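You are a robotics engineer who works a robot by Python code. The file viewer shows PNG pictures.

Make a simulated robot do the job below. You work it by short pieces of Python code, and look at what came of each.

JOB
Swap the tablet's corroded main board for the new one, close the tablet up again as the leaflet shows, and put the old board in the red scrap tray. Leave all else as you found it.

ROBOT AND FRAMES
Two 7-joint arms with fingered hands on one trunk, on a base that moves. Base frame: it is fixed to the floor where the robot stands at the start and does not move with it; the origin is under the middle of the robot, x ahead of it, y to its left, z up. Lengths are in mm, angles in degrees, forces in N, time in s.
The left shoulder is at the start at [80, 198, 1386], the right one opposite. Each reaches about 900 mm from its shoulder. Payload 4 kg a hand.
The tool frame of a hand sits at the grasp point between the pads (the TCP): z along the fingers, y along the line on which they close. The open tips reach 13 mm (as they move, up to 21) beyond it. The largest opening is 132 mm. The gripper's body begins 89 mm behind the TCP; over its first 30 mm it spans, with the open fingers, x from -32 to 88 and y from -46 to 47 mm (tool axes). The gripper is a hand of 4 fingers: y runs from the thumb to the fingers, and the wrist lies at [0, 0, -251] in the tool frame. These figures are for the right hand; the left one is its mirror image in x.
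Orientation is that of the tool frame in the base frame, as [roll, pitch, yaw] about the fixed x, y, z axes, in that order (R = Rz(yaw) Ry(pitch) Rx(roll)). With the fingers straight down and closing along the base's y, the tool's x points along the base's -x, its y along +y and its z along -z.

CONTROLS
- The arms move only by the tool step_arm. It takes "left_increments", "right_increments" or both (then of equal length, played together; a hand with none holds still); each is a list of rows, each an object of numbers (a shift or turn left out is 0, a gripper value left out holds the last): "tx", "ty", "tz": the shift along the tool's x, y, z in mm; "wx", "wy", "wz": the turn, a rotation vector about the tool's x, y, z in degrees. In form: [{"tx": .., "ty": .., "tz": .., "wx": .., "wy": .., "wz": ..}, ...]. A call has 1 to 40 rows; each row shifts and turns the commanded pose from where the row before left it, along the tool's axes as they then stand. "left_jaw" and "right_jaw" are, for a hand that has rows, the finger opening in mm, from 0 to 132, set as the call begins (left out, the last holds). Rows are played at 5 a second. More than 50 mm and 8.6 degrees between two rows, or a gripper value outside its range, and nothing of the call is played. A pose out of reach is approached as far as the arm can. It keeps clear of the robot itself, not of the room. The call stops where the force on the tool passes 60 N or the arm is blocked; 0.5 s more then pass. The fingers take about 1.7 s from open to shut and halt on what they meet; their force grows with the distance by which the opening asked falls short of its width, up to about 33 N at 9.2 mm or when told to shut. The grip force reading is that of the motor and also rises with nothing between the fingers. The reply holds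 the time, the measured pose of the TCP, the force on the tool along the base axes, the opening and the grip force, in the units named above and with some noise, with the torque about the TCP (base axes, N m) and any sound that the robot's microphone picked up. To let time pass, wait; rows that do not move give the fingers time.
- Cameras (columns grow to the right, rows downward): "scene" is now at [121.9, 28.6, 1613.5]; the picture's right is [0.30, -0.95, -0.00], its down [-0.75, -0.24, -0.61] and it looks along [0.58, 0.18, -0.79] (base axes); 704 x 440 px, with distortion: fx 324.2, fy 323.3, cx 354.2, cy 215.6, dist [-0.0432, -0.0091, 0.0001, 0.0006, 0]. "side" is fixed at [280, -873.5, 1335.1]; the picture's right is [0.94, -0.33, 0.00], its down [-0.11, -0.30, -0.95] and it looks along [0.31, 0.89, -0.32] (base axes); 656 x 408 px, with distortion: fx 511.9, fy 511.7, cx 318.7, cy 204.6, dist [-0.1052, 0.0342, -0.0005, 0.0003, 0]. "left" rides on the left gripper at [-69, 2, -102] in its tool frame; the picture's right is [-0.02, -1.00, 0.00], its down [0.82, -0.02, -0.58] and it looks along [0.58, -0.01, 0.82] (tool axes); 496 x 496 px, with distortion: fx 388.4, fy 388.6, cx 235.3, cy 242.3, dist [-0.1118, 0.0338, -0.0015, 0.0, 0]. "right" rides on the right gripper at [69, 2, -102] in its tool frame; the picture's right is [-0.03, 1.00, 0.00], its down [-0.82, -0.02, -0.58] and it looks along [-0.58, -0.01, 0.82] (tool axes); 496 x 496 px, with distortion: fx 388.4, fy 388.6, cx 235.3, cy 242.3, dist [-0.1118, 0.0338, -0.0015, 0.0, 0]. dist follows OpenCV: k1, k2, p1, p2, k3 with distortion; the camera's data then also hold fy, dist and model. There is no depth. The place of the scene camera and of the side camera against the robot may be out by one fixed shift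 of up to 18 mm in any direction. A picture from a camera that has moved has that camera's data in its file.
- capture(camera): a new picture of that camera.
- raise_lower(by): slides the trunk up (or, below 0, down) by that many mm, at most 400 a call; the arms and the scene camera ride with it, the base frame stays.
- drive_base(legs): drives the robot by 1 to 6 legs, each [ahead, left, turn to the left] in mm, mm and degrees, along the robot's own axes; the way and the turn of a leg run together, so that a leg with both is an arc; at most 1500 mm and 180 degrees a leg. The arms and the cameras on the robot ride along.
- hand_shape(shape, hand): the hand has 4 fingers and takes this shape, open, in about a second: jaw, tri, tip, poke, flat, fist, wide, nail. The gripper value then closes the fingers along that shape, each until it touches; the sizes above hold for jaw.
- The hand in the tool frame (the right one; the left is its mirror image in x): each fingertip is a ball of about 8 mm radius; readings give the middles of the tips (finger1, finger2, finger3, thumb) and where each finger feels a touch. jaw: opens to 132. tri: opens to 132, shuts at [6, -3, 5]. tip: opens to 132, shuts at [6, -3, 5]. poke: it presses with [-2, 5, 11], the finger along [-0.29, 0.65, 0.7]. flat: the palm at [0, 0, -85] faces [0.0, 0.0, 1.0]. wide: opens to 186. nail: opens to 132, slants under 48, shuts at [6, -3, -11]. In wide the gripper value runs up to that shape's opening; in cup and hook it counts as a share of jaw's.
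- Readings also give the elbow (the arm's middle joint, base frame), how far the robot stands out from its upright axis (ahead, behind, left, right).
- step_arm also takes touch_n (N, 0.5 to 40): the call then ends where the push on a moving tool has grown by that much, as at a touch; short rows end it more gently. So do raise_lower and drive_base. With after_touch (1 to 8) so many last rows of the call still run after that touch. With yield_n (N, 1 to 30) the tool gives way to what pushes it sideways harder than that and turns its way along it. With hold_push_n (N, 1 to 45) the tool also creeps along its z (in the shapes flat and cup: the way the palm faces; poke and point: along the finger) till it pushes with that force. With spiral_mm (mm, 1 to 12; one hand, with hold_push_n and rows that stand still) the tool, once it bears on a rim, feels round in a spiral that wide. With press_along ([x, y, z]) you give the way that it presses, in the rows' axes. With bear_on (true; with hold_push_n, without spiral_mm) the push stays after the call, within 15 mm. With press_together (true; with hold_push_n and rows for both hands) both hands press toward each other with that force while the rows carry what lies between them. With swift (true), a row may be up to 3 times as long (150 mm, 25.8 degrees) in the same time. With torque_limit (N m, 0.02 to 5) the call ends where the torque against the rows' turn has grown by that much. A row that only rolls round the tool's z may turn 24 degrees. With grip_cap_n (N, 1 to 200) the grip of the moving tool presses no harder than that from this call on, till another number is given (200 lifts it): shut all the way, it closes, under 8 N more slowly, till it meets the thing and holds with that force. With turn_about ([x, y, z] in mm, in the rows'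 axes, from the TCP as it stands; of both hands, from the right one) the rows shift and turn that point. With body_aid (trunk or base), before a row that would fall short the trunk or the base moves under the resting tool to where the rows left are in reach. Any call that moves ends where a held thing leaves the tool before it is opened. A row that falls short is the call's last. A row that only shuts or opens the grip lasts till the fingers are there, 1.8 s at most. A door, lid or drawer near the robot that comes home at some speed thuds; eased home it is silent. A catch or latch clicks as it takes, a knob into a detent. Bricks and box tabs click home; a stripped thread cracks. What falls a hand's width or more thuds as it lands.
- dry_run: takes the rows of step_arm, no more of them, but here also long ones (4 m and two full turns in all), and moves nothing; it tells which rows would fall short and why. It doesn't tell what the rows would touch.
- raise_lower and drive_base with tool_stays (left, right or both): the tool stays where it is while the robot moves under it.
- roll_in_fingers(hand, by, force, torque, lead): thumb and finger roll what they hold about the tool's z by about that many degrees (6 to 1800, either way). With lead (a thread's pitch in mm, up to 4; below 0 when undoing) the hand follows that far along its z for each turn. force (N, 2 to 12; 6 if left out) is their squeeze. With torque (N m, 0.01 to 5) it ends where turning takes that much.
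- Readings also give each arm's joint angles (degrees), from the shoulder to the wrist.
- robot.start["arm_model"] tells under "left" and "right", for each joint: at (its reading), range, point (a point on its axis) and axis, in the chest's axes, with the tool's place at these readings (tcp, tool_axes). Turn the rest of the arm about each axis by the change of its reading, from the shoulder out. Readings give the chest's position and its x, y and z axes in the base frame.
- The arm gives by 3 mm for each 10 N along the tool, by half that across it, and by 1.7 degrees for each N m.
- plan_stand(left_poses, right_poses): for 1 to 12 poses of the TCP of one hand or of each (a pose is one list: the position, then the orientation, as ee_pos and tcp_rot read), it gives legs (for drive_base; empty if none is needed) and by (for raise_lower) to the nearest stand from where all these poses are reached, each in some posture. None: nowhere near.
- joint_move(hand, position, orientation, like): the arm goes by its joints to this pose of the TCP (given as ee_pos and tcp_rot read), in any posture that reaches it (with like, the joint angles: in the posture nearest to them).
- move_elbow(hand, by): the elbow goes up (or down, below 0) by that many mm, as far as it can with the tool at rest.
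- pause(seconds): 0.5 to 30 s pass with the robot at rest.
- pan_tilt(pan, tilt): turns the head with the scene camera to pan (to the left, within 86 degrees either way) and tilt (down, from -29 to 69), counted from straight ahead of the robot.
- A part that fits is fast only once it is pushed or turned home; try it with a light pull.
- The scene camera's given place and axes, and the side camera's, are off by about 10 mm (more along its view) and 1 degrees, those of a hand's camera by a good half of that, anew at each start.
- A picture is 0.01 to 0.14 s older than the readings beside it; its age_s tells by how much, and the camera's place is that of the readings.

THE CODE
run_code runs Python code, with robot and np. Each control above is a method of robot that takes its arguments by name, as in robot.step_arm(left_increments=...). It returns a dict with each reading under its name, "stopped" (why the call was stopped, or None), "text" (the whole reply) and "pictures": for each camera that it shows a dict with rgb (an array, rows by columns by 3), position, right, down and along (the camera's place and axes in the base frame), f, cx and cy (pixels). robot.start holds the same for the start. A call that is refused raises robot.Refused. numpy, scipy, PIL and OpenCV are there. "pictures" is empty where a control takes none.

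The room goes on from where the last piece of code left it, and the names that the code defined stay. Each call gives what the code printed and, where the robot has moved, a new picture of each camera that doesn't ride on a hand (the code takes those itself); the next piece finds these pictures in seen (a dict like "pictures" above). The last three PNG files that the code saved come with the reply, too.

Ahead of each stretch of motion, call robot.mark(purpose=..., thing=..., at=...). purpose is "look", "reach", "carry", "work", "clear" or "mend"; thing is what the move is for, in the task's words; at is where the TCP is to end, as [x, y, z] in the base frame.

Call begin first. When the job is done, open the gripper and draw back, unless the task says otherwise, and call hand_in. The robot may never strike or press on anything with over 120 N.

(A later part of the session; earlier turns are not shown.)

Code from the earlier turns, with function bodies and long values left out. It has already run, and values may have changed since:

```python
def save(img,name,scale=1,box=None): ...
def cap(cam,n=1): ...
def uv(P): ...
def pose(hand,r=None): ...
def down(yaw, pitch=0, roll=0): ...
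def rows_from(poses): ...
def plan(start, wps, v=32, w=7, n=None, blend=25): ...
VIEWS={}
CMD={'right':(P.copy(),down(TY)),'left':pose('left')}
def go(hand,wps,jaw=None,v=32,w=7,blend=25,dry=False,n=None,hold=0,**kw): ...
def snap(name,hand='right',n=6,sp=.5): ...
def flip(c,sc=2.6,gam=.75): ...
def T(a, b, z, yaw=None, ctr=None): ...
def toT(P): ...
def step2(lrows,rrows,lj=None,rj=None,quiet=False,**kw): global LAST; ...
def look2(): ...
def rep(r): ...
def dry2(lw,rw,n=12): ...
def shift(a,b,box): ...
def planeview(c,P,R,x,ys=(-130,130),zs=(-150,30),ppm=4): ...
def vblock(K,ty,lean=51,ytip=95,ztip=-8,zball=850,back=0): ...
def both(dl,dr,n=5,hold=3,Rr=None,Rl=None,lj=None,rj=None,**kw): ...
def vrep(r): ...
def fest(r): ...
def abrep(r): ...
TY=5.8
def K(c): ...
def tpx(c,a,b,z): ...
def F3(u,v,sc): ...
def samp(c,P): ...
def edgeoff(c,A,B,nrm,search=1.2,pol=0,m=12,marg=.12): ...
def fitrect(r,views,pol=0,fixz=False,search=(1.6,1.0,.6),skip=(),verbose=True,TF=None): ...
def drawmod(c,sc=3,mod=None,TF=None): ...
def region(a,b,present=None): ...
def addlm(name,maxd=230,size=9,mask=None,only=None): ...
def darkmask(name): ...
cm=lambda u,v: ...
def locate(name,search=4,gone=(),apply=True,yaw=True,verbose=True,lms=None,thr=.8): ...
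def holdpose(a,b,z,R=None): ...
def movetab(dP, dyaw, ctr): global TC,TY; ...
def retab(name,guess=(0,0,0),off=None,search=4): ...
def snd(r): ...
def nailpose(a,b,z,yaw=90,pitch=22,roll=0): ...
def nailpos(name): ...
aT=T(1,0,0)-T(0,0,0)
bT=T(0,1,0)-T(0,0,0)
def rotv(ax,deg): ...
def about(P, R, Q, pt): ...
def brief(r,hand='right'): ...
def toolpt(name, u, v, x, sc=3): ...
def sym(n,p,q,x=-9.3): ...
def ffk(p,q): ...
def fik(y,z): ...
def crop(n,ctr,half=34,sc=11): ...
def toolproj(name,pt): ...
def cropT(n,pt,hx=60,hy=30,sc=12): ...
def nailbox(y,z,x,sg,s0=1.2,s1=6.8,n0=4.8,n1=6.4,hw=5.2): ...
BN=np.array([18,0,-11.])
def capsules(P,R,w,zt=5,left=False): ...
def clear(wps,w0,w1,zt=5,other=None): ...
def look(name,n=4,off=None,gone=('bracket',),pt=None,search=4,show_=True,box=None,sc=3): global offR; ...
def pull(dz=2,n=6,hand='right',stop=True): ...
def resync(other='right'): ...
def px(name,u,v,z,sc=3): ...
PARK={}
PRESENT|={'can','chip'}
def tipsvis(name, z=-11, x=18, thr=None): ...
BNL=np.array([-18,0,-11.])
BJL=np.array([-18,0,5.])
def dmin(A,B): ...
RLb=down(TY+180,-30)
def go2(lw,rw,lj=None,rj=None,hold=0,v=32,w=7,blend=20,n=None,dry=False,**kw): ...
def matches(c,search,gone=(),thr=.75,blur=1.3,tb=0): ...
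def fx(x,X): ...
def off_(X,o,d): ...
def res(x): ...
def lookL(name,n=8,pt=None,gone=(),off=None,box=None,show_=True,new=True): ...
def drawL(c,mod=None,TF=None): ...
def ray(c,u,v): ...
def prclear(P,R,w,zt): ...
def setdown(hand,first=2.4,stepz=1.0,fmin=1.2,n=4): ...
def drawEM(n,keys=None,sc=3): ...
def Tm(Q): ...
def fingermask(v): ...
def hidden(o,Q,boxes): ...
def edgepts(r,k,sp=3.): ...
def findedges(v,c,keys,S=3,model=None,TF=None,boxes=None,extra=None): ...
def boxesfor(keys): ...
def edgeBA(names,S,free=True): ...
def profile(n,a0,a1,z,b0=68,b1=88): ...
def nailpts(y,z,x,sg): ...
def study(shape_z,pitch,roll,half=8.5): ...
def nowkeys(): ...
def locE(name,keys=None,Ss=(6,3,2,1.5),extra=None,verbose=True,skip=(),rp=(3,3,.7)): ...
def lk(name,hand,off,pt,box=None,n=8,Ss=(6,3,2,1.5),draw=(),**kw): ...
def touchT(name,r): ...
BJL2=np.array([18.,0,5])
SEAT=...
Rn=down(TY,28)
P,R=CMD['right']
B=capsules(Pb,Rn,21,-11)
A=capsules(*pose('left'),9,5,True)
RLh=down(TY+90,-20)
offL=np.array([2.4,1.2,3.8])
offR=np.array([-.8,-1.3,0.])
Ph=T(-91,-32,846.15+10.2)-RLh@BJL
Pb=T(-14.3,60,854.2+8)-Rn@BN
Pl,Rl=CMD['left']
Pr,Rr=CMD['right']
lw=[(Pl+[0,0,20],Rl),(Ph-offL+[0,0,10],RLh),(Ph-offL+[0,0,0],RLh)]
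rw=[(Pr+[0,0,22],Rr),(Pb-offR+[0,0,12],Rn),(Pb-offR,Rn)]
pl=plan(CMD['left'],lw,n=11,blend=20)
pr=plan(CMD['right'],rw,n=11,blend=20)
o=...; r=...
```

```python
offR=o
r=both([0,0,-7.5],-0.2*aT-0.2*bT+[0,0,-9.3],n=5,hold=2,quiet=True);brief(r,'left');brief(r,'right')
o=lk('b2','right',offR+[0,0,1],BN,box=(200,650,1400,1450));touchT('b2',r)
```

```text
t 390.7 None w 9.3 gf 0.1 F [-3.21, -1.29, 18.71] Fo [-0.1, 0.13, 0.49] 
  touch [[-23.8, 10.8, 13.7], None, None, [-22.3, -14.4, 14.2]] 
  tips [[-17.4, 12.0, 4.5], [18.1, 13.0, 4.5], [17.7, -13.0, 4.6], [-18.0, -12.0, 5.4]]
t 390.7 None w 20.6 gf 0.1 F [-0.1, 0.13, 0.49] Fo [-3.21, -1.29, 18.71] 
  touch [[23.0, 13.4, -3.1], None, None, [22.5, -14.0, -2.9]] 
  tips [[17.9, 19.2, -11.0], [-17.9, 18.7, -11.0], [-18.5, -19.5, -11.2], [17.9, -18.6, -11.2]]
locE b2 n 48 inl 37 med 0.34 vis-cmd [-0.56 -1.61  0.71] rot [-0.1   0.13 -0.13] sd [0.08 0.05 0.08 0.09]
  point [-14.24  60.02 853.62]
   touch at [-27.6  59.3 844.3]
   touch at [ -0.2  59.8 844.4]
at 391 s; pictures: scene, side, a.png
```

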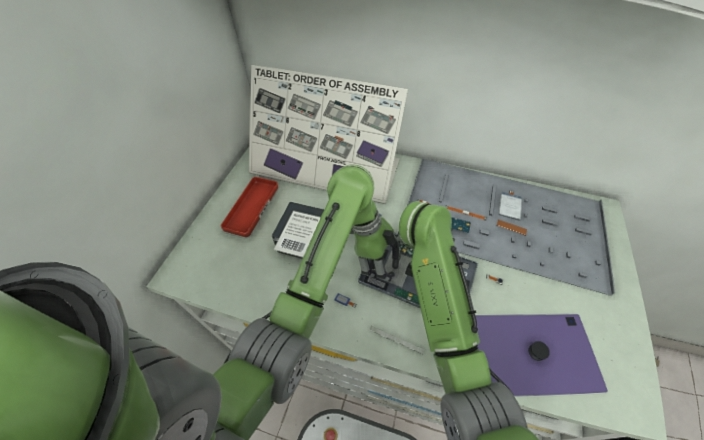

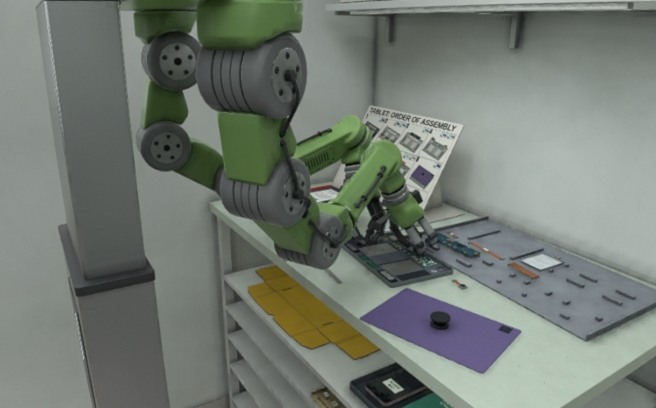

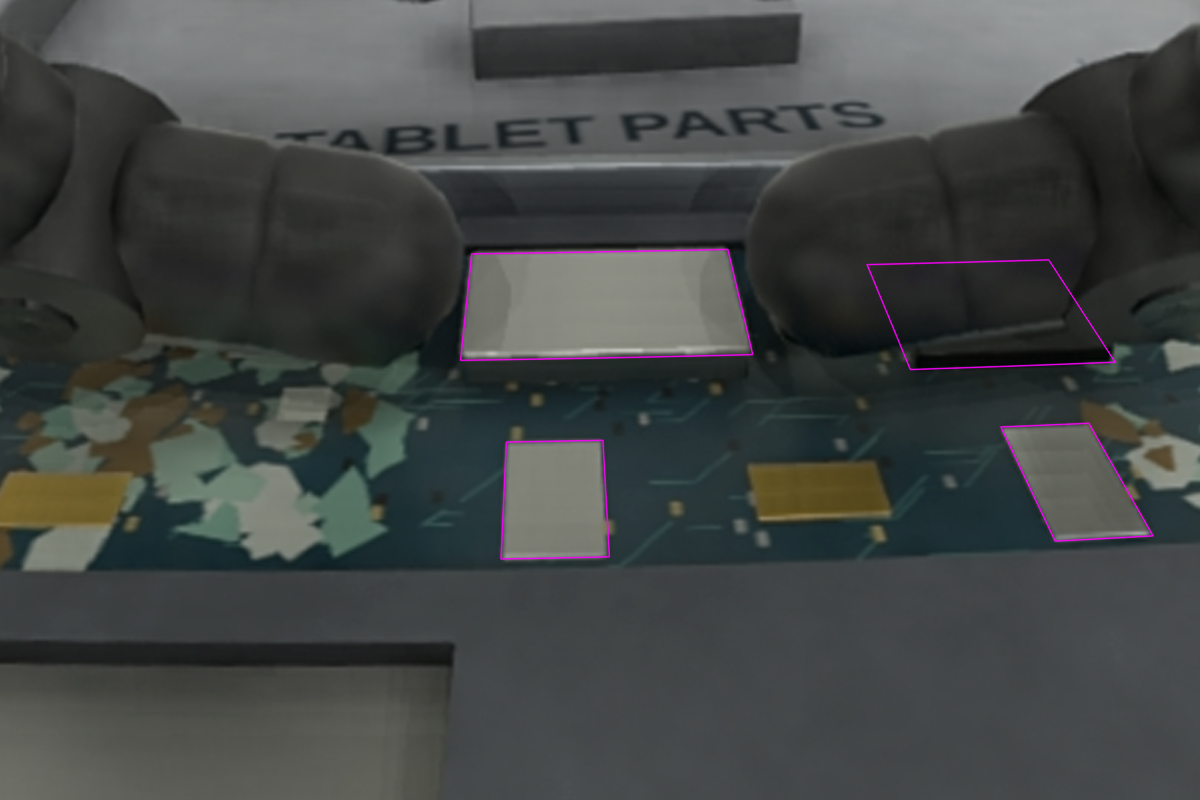

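```python
offR=o;P,R=CMD['right']
r=go('right',[(P+[0,0,-.6],R)],jaw=2,n=1,hold=6,quiet=True,grip_cap_n=20);brief(r)
o=lk('b3','right',offR+[0,0,.5],BN,box=(200,650,1400,1450),Ss=(3,2,1.5));touchT('b3',r)
SEAT['board']=(VIEWS['b3']['P'].copy(),VIEWS['b3']['R'].copy())
tt=[t for t in (r.get('right_touch') or []) if t is not None]
if len(tt)==2 and min(abs(t[1]) for t in tt)>9:
    robot.mark(purpose='work',thing='corroded main board (pull it out of its seat)',at=list(map(float,CMD['right'][0]+[0,0,8])))
    r=pull(2.5,4,'right')
    snap('b4','right',6);VIEWS['b4']['P']=VIEWS['b4']['P0']+offR;save(flip(VIEWS['b4'],3),'b.png')
```

```text
t 392.3 None w 7.7 gf 20.1 F [0.49, -0.38, 2.2] Fo [-4.92, -1.09, 18.96] 
  touch [[18.7, 11.8, -3.8], None, None, [19.3, -9.5, -3.0]] 
  tips [[18.0, 16.9, -11.1], [-17.5, 6.2, -12.1], [-17.7, -6.2, -11.9], [18.2, -14.9, -11.4]]
locE b3 n 44 inl 33 med 0.24 vis-cmd [-1.09 -2.18  1.21] rot [-0.08  0.06 -0.04] sd [0.07 0.05 0.07 0.09]
  point [-13.68  59.44 853.54]
   touch at [-25.5  62.2 846.8]
   touch at [ -4.2  62.  845.9]
  z+2.5 t 393.0 None w 6.0 gf 19.8 F [-1.54, -1.64, -1.08] Fo [-4.3, -0.08, 19.84] 
  touch [[18.7, 12.3, -3.2], None, None, [18.5, -9.8, -3.3]] 
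  tips [[17.7, 16.9, -9.8], [-17.5, 6.2, -12.1], [-17.7, -6.2, -11.9], [18.3, -14.7, -9.9]]
  z+5.0 t 394.1 None w 5.8 gf 8.6 F [0.02, 0.22, -0.21] Fo [-4.88, -1.02, 19.43] 
  touch [[22.5, 12.2, -3.0], None, None, [21.4, -9.7, -3.4]] 
  tips [[18.3, 16.1, -9.7], [-18.0, 6.1, -11.2], [-17.7, -6.2, -11.9], [18.3, -14.7, -9.9]]
  z+7.5 t 395.1 stopped in row 3 (left hand): the held thing left the tool; the commanded pose is now the measured one w 5.6 gf 9.1 F [-0.42, -0.12, 0.35] Fo [2.4, -1.24, 11.91] 
  touch [[21.7, 12.0, -2.8], None, None, [22.1, -10.0, -2.9]] 
  tips [[18.3, 16.1, -9.7], [-17.1, 6.9, -11.4], [-17.7, -6.2, -11.9], [18.3, -14.7, -9.9]]
  >> stopped in row 3 (left hand): the held thing left the tool; the commanded pose is now the measured one
  resynced left
at 395 s; pictures: scene, side, a.png, b.png
```

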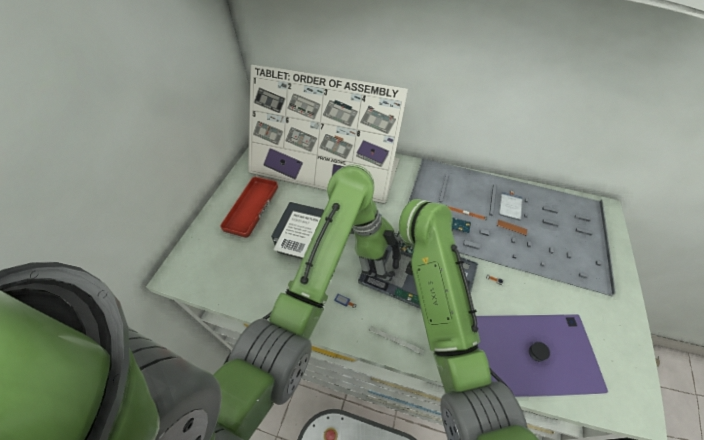

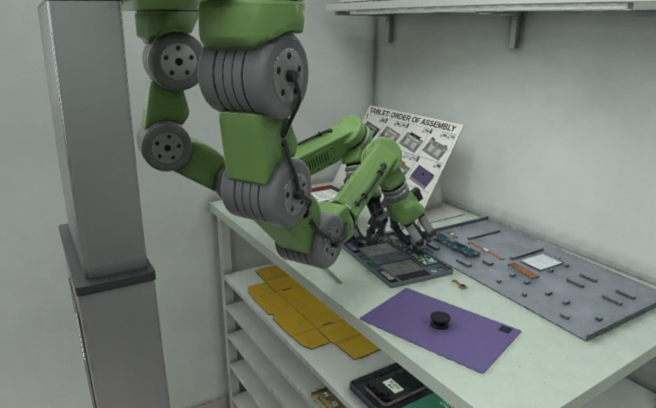

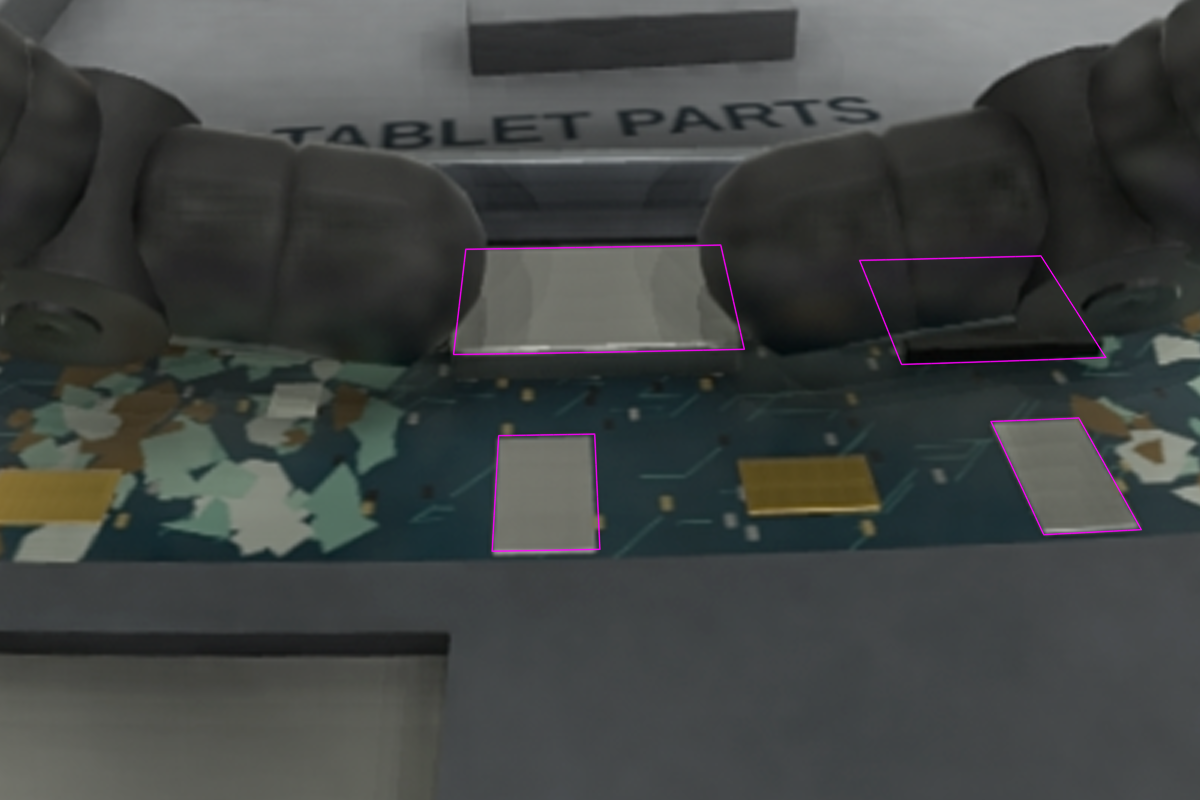

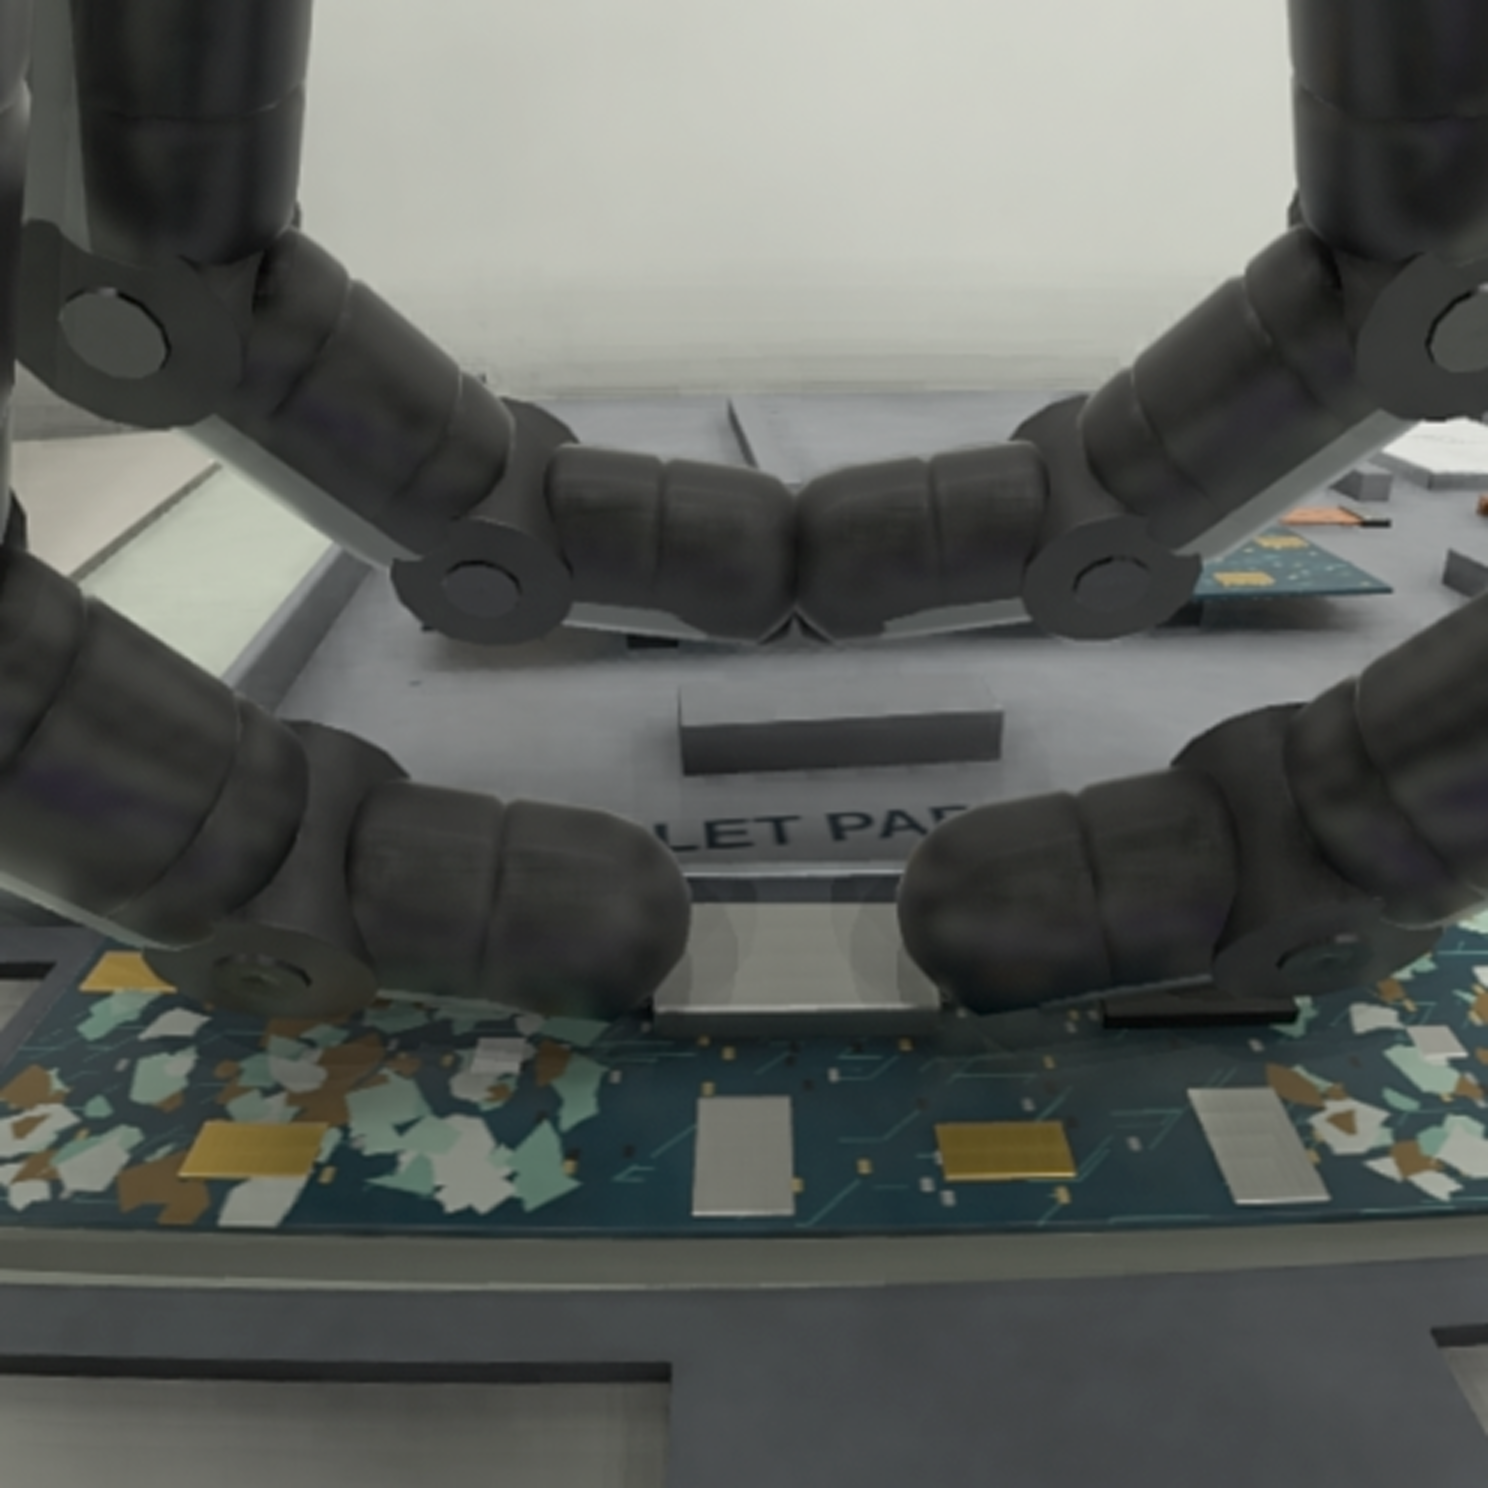

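```python
for k in('board','can','chip'):PRESENT.discard(k)
Pl,Rl=CMD['left'];Pr,Rr=CMD['right']
print(Pl,pose('left')[0],Pr,pose('right')[0], np.round(toT(Pr+Rr@BN),1))
offR=np.array([-.8,-1.5,0.])
Pt=T(-8,-104,853.54-(844.0-840.9)+4)-Rn@BN-offR
Pc,Rc_=PARK['card']
lw=[(Pl+[0,0,22],Rl),(Pc+[0,0,24],Rc_),(Pc+[0,0,12],Rc_)]
rw=[(Pr+[0,0,18],Rn),(Pr+[0,0,20]-30*bT+10*aT,Rn),(Pt+[0,0,22],Rn),(Pt,Rn)]
N=14
pl=plan(CMD['left'],lw,n=N,blend=20);pr=plan(CMD['right'],rw,n=N,blend=20)
def brd(p,r_):
    c=p+r_@BN-[0,0,9];return np.array([[*(c+aT*t+bT*s),4] for t in np.linspace(-59,87,20) for s in(-21,-4,13)])
print([(round(dmin(capsules(a[0]+offL,a[1],9,5,True),capsules(b[0],b[1],17,-11))),round(dmin(capsules(a[0]+offL,a[1],9,5,True),brd(*b))),round(prclear(a[0]+offL,a[1],9,5))) for a,b in zip(pl,pr)])
go2(lw,rw,dry=True,n=N)
```

```text
[775.24 170.98 864.81] [774.8 170.8 867.1] [891.11 122.11 858.74] [891.2 121.9 858.7] [-15.7  60.7 860. ]
[(6, 36, 30), (6, 35, 32), (5, 34, 38), (2, 30, 41), (4, 29, 39), (4, 25, 35), (3, 22, 31), (3, 20, 28), (6, 19, 26), (8, 20, 25), (12, 22, 25), (16, 25, 29), (17, 31, 31), (17, 35, 28), (17, 36, 25)]
14 rows every row is in reach
left fingertips at the last pose, as now bent (base frame): [[651.0, 220.0, 862.0], [651.0, 187.0, 878.0], [675.0, 189.0, 879.0], [673.0, 223.0, 864.0]]
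right fingertips at the last pose, as now bent (base frame): [[707.0, 116.0, 853.0], [738.0, 109.0, 872.0], [739.0, 97.0, 872
at 395 s; pictures: scene, side
```

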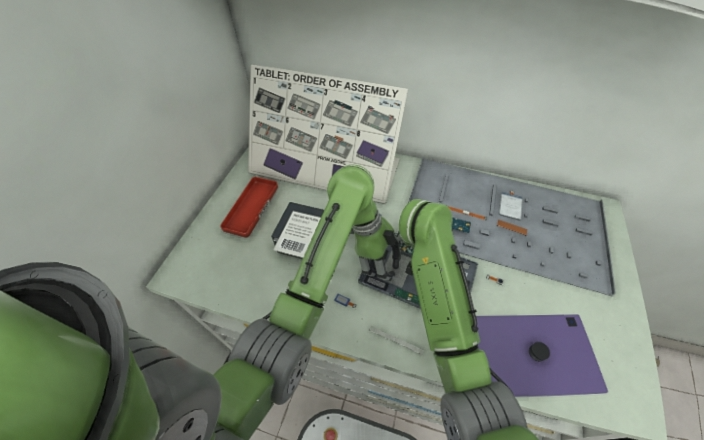

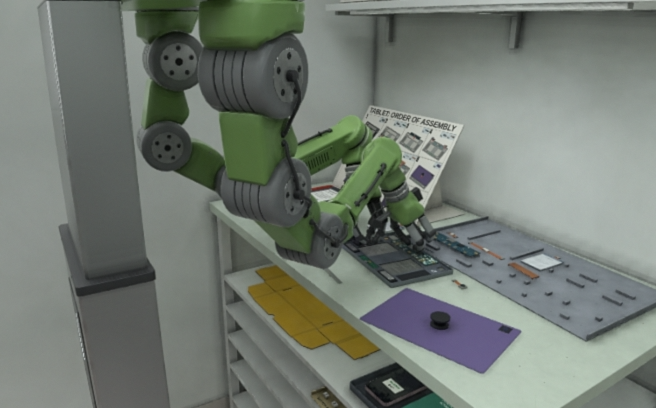

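```python
Pt=T(2,-104,853.54-(844.0-840.9)+4)-Rn@BN-offR
lw=[(Pl+[0,0,22]-6*aT,Rl),(Pc+[0,0,24],Rc_),(Pc+[0,0,12],Rc_)]
rw=[(Pr+[0,0,18]+3*aT,Rn),(Pr+[0,0,20]-40*bT+22*aT,Rn),(Pt+[0,0,22],Rn),(Pt,Rn)]
pl=plan(CMD['left'],lw,n=8,blend=20);pl+=[pl[-1]]*6;pr=plan(CMD['right'],rw,n=14,blend=20)
print([(round(dmin(capsules(a[0]+offL,a[1],9,5,True),capsules(b[0],b[1],17,-11))),round(dmin(capsules(a[0]+offL,a[1],9,5,True),brd(*b)))) for a,b in zip(pl,pr)])
lr=rows_from(pl)+[{'tz':0.}]*2;rr=rows_from(pr)+[{'tz':0.}]*2
t=robot.dry_run(left_increments=lr,right_increments=rr)['text'];print(t[:60])
if 'every row' in t:
    robot.mark(purpose='carry',thing='corroded main board (lay it aside); left hand goes to the card module',at=list(map(float,Pt-[0,0,4])))
    r=step2(lr,rr,None,None,quiet=True);brief(r,'left');brief(r)
    snap('ob_0','right',6);VIEWS['ob_0']['P']=VIEWS['ob_0']['P0']+offR;save(flip(VIEWS['ob_0'],2.5),'a.png')
    snap('cd_1','left',8);save(flip(dict(VIEWS['cd_1'],hand='right'),3),'b.png',1,(400,750,1150,1350))
```

```text
[(6, 36), (9, 38), (14, 43), (33, 52), (49, 62), (63, 73), (76, 85), (72, 80), (59, 65), (48, 53), (39, 42), (34, 33), (30, 34), (27, 39), (27, 43)]
every row is in reach
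left fingertips at the last pose, as n
t 399.0 None w 8.7 gf 0.1 F [0.14, -0.08, 0.07] Fo [-0.23, 0.16, -0.65] 
  touch None 
  tips [[-18.0, 12.9, 5.4], [17.0, 12.3, 5.2], [17.8, -11.8, 5.6], [-19.0, -12.4, 5.7]]
t 399.0 None w 5.6 gf 9.0 F [-0.23, 0.16, -0.65] Fo [0.14, -0.08, 0.07] 
  touch [[21.3, 11.9, -2.7], None, None, [21.1, -10.4, -2.5]] 
  tips [[18.3, 16.1, -9.7], [-17.1, 6.9, -11.4], [-17.7, -6.2, -11.9], [18.3, -14.7, -9.9]]
at 399 s; pictures: scene, side, a.png, b.png
```

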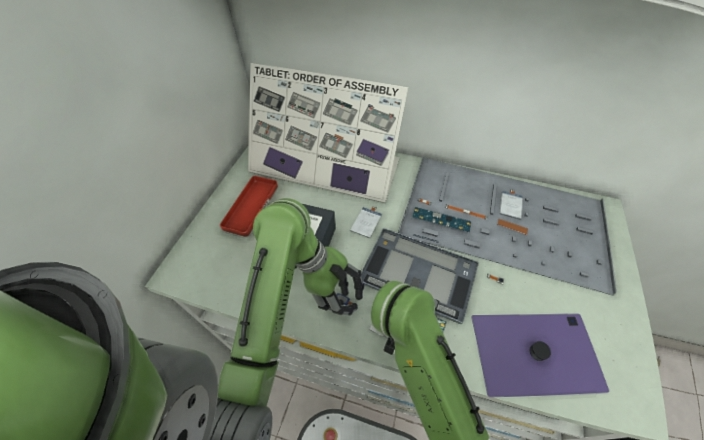

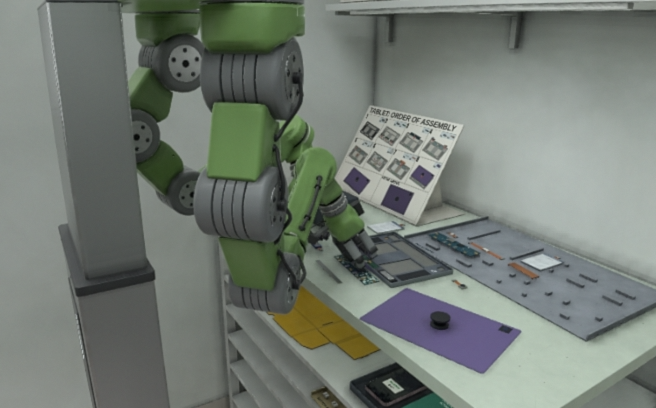

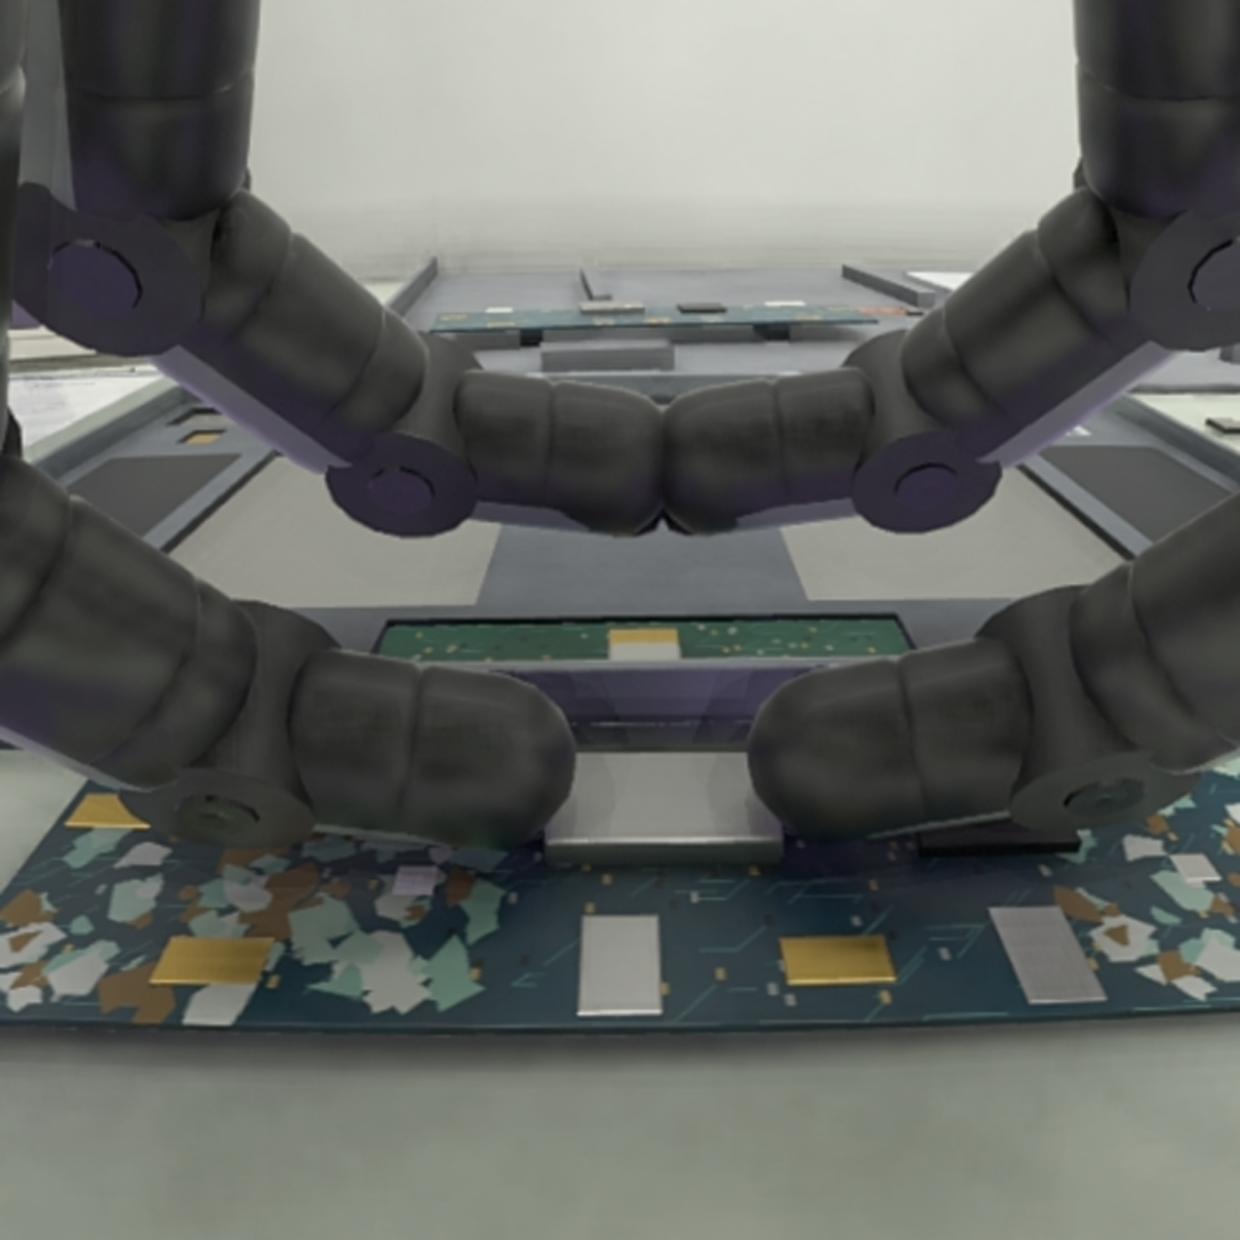

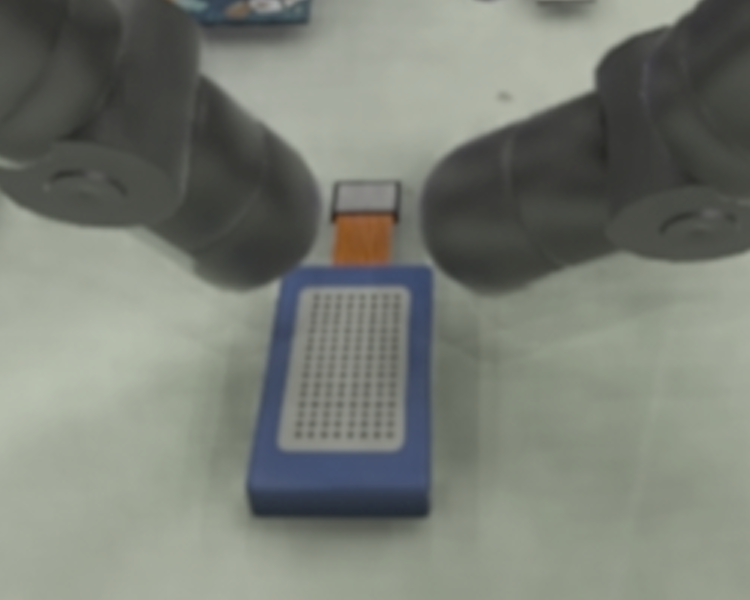

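```python
r=setdown('right',first=3.4,stepz=1.0,fmin=0.9,n=5)
snap('ob_park0','right',6);PARK['old']=(CMD['right'][0].copy(),CMD['right'][1].copy())
P,R=CMD['right'];print(toT(P+offR+R@BN))
robot.mark(purpose='clear',thing='corroded main board',at=list(map(float,P+[0,0,2])))
r=go('right',[(P+[0,0,1.6],R)],jaw=21,n=2,hold=2,quiet=True);brief(r)
snap('ob_park','right',6);VIEWS['ob_park']['P']=VIEWS['ob_park']['P0']+offR;save(flip(VIEWS['ob_park'],2.5),'a.png')
# new board from view b1
for nm,(u_,v_) in dict(canNL=(751,570),canNR=(884,566),canFL=(748,547),canFR=(872,542)).items():
    print(nm,np.round(uv(px('b1',u_,v_,854.6)),1))
for nm,(u_,v_) in dict(NL=(420,643),NR=(1384,601)).items():
    print(nm,np.round(uv(px('b1',u_,v_,851.8)),1))
save(flip(VIEWS['b1'],3),'b.png',2.5,(600,480,1000,700))
```

```text
down 0 [0.38, -0.41, 2.61] [[19.2, 12.4, -3.0], None, None, [21.4, -9.3, -2.8]]
[   2.   -104.    851.04]
t 402.1 None w 22.2 gf 0.1 F [-0.53, 0.11, -0.19] Fo [-0.05, 0.25, -0.12] 
  touch None 
  tips [[18.9, 19.9, -11.2], [-18.2, 17.8, -10.8], [-17.9, -18.7, -11.0], [17.6, -18.7, -10.6]]
canNL [983.8 -65.7 854.6]
canNR [982.6 -87.5 854.6]
canFL [996.8 -66.8 854.6]
canFR [996.4 -88.5 854.6]
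NL [966.7 -14.9 851.8]
NR [ 963.  -166.9  851.8]
at 402 s; pictures: scene, side, a.png, b.png
```

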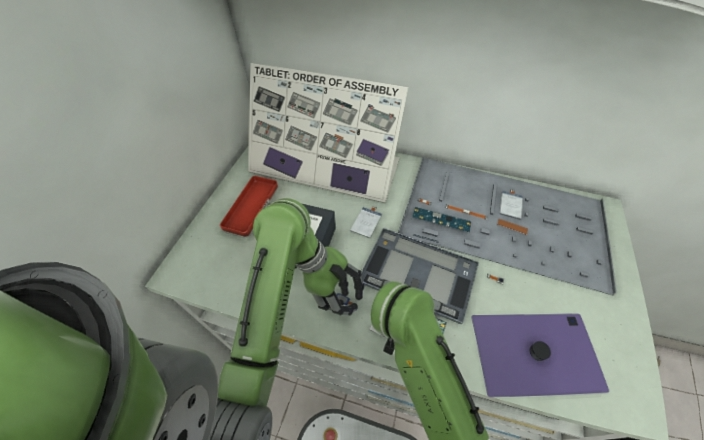

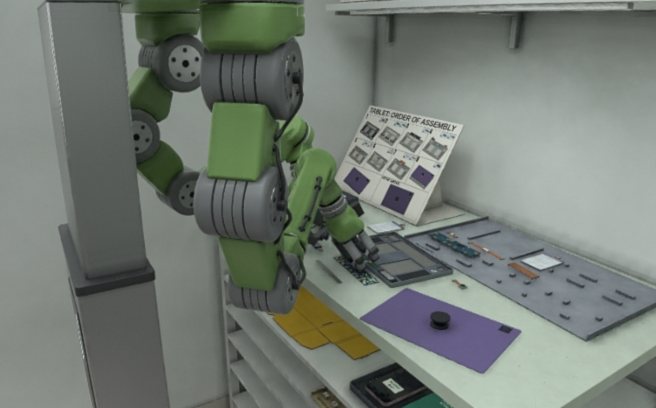

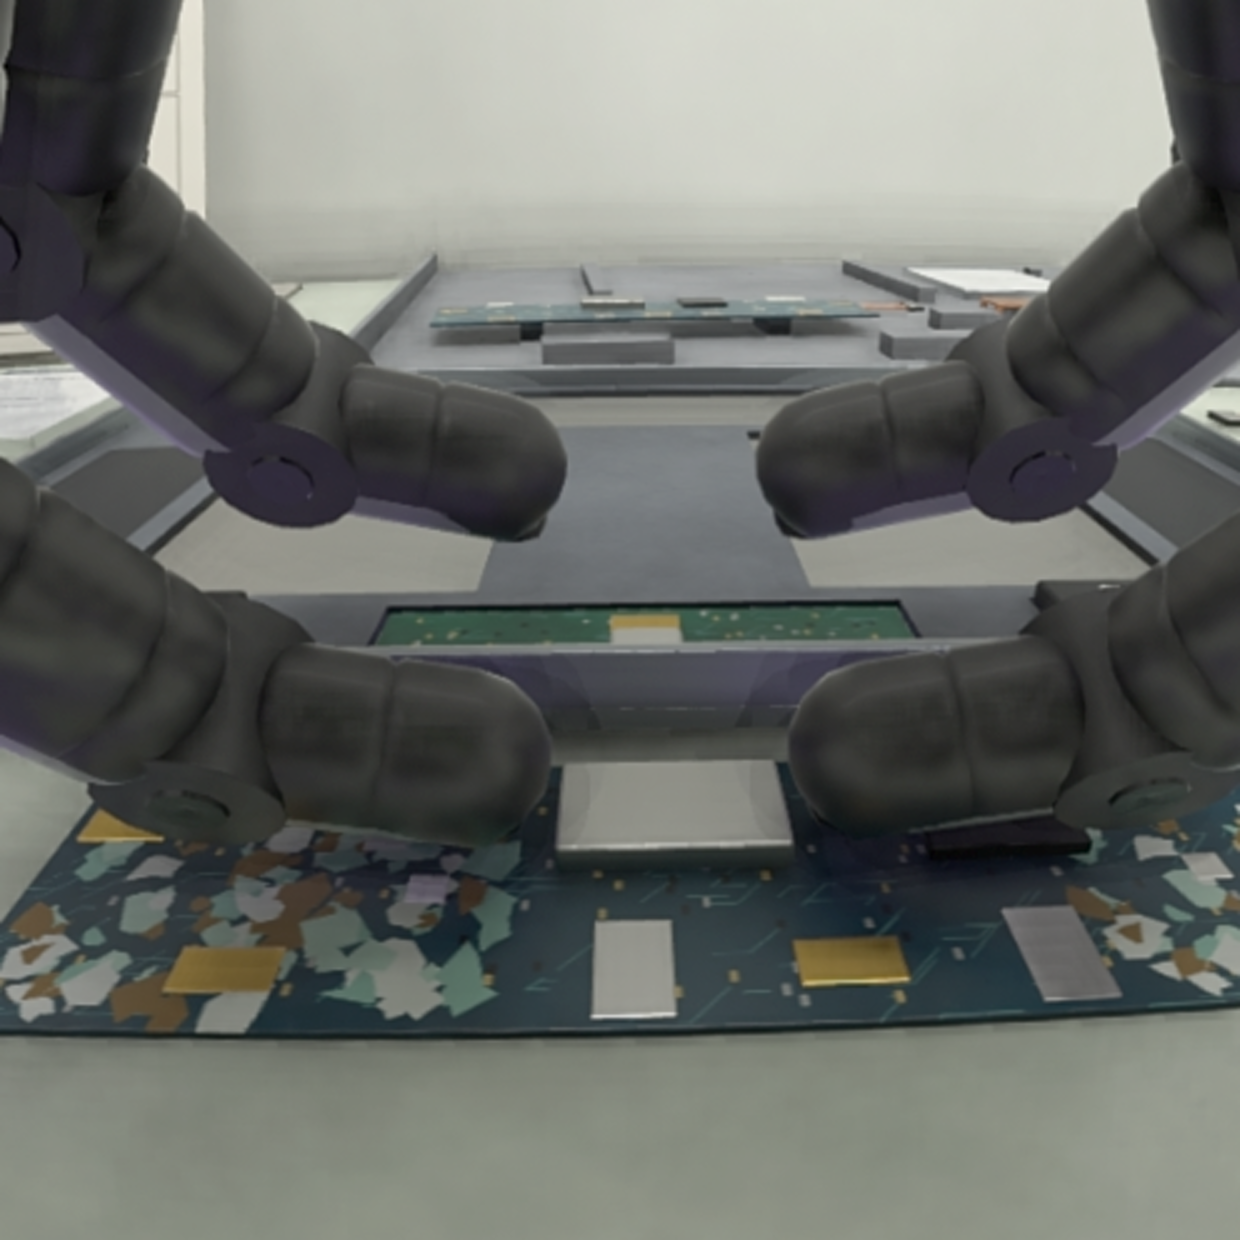

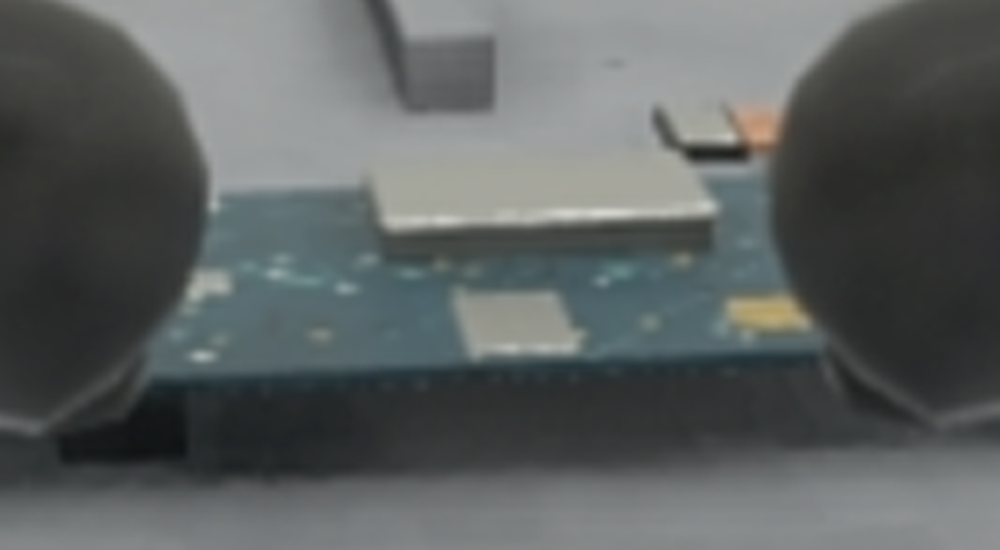

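```python
v=VIEWS['leaf'];print(v['rgb'].shape,v.get('hand'))
im=v['rgb'];save(im[::-1,::-1].copy() if v.get('hand') in('right',) else im,'a.png',3)
c=cap('scene',12);save(c['rgb'],'b.png',8,(240,55,420,205))
import os;print(os.listdir('.'))
```

```text
(496, 496, 3) left
['now.json', '.link', '.new', 'a.png', '.mark', 'c.png', '.shown', 'printed.txt', 'pics', 'b.png']
at 402 s; pictures: a.png, b.png
```

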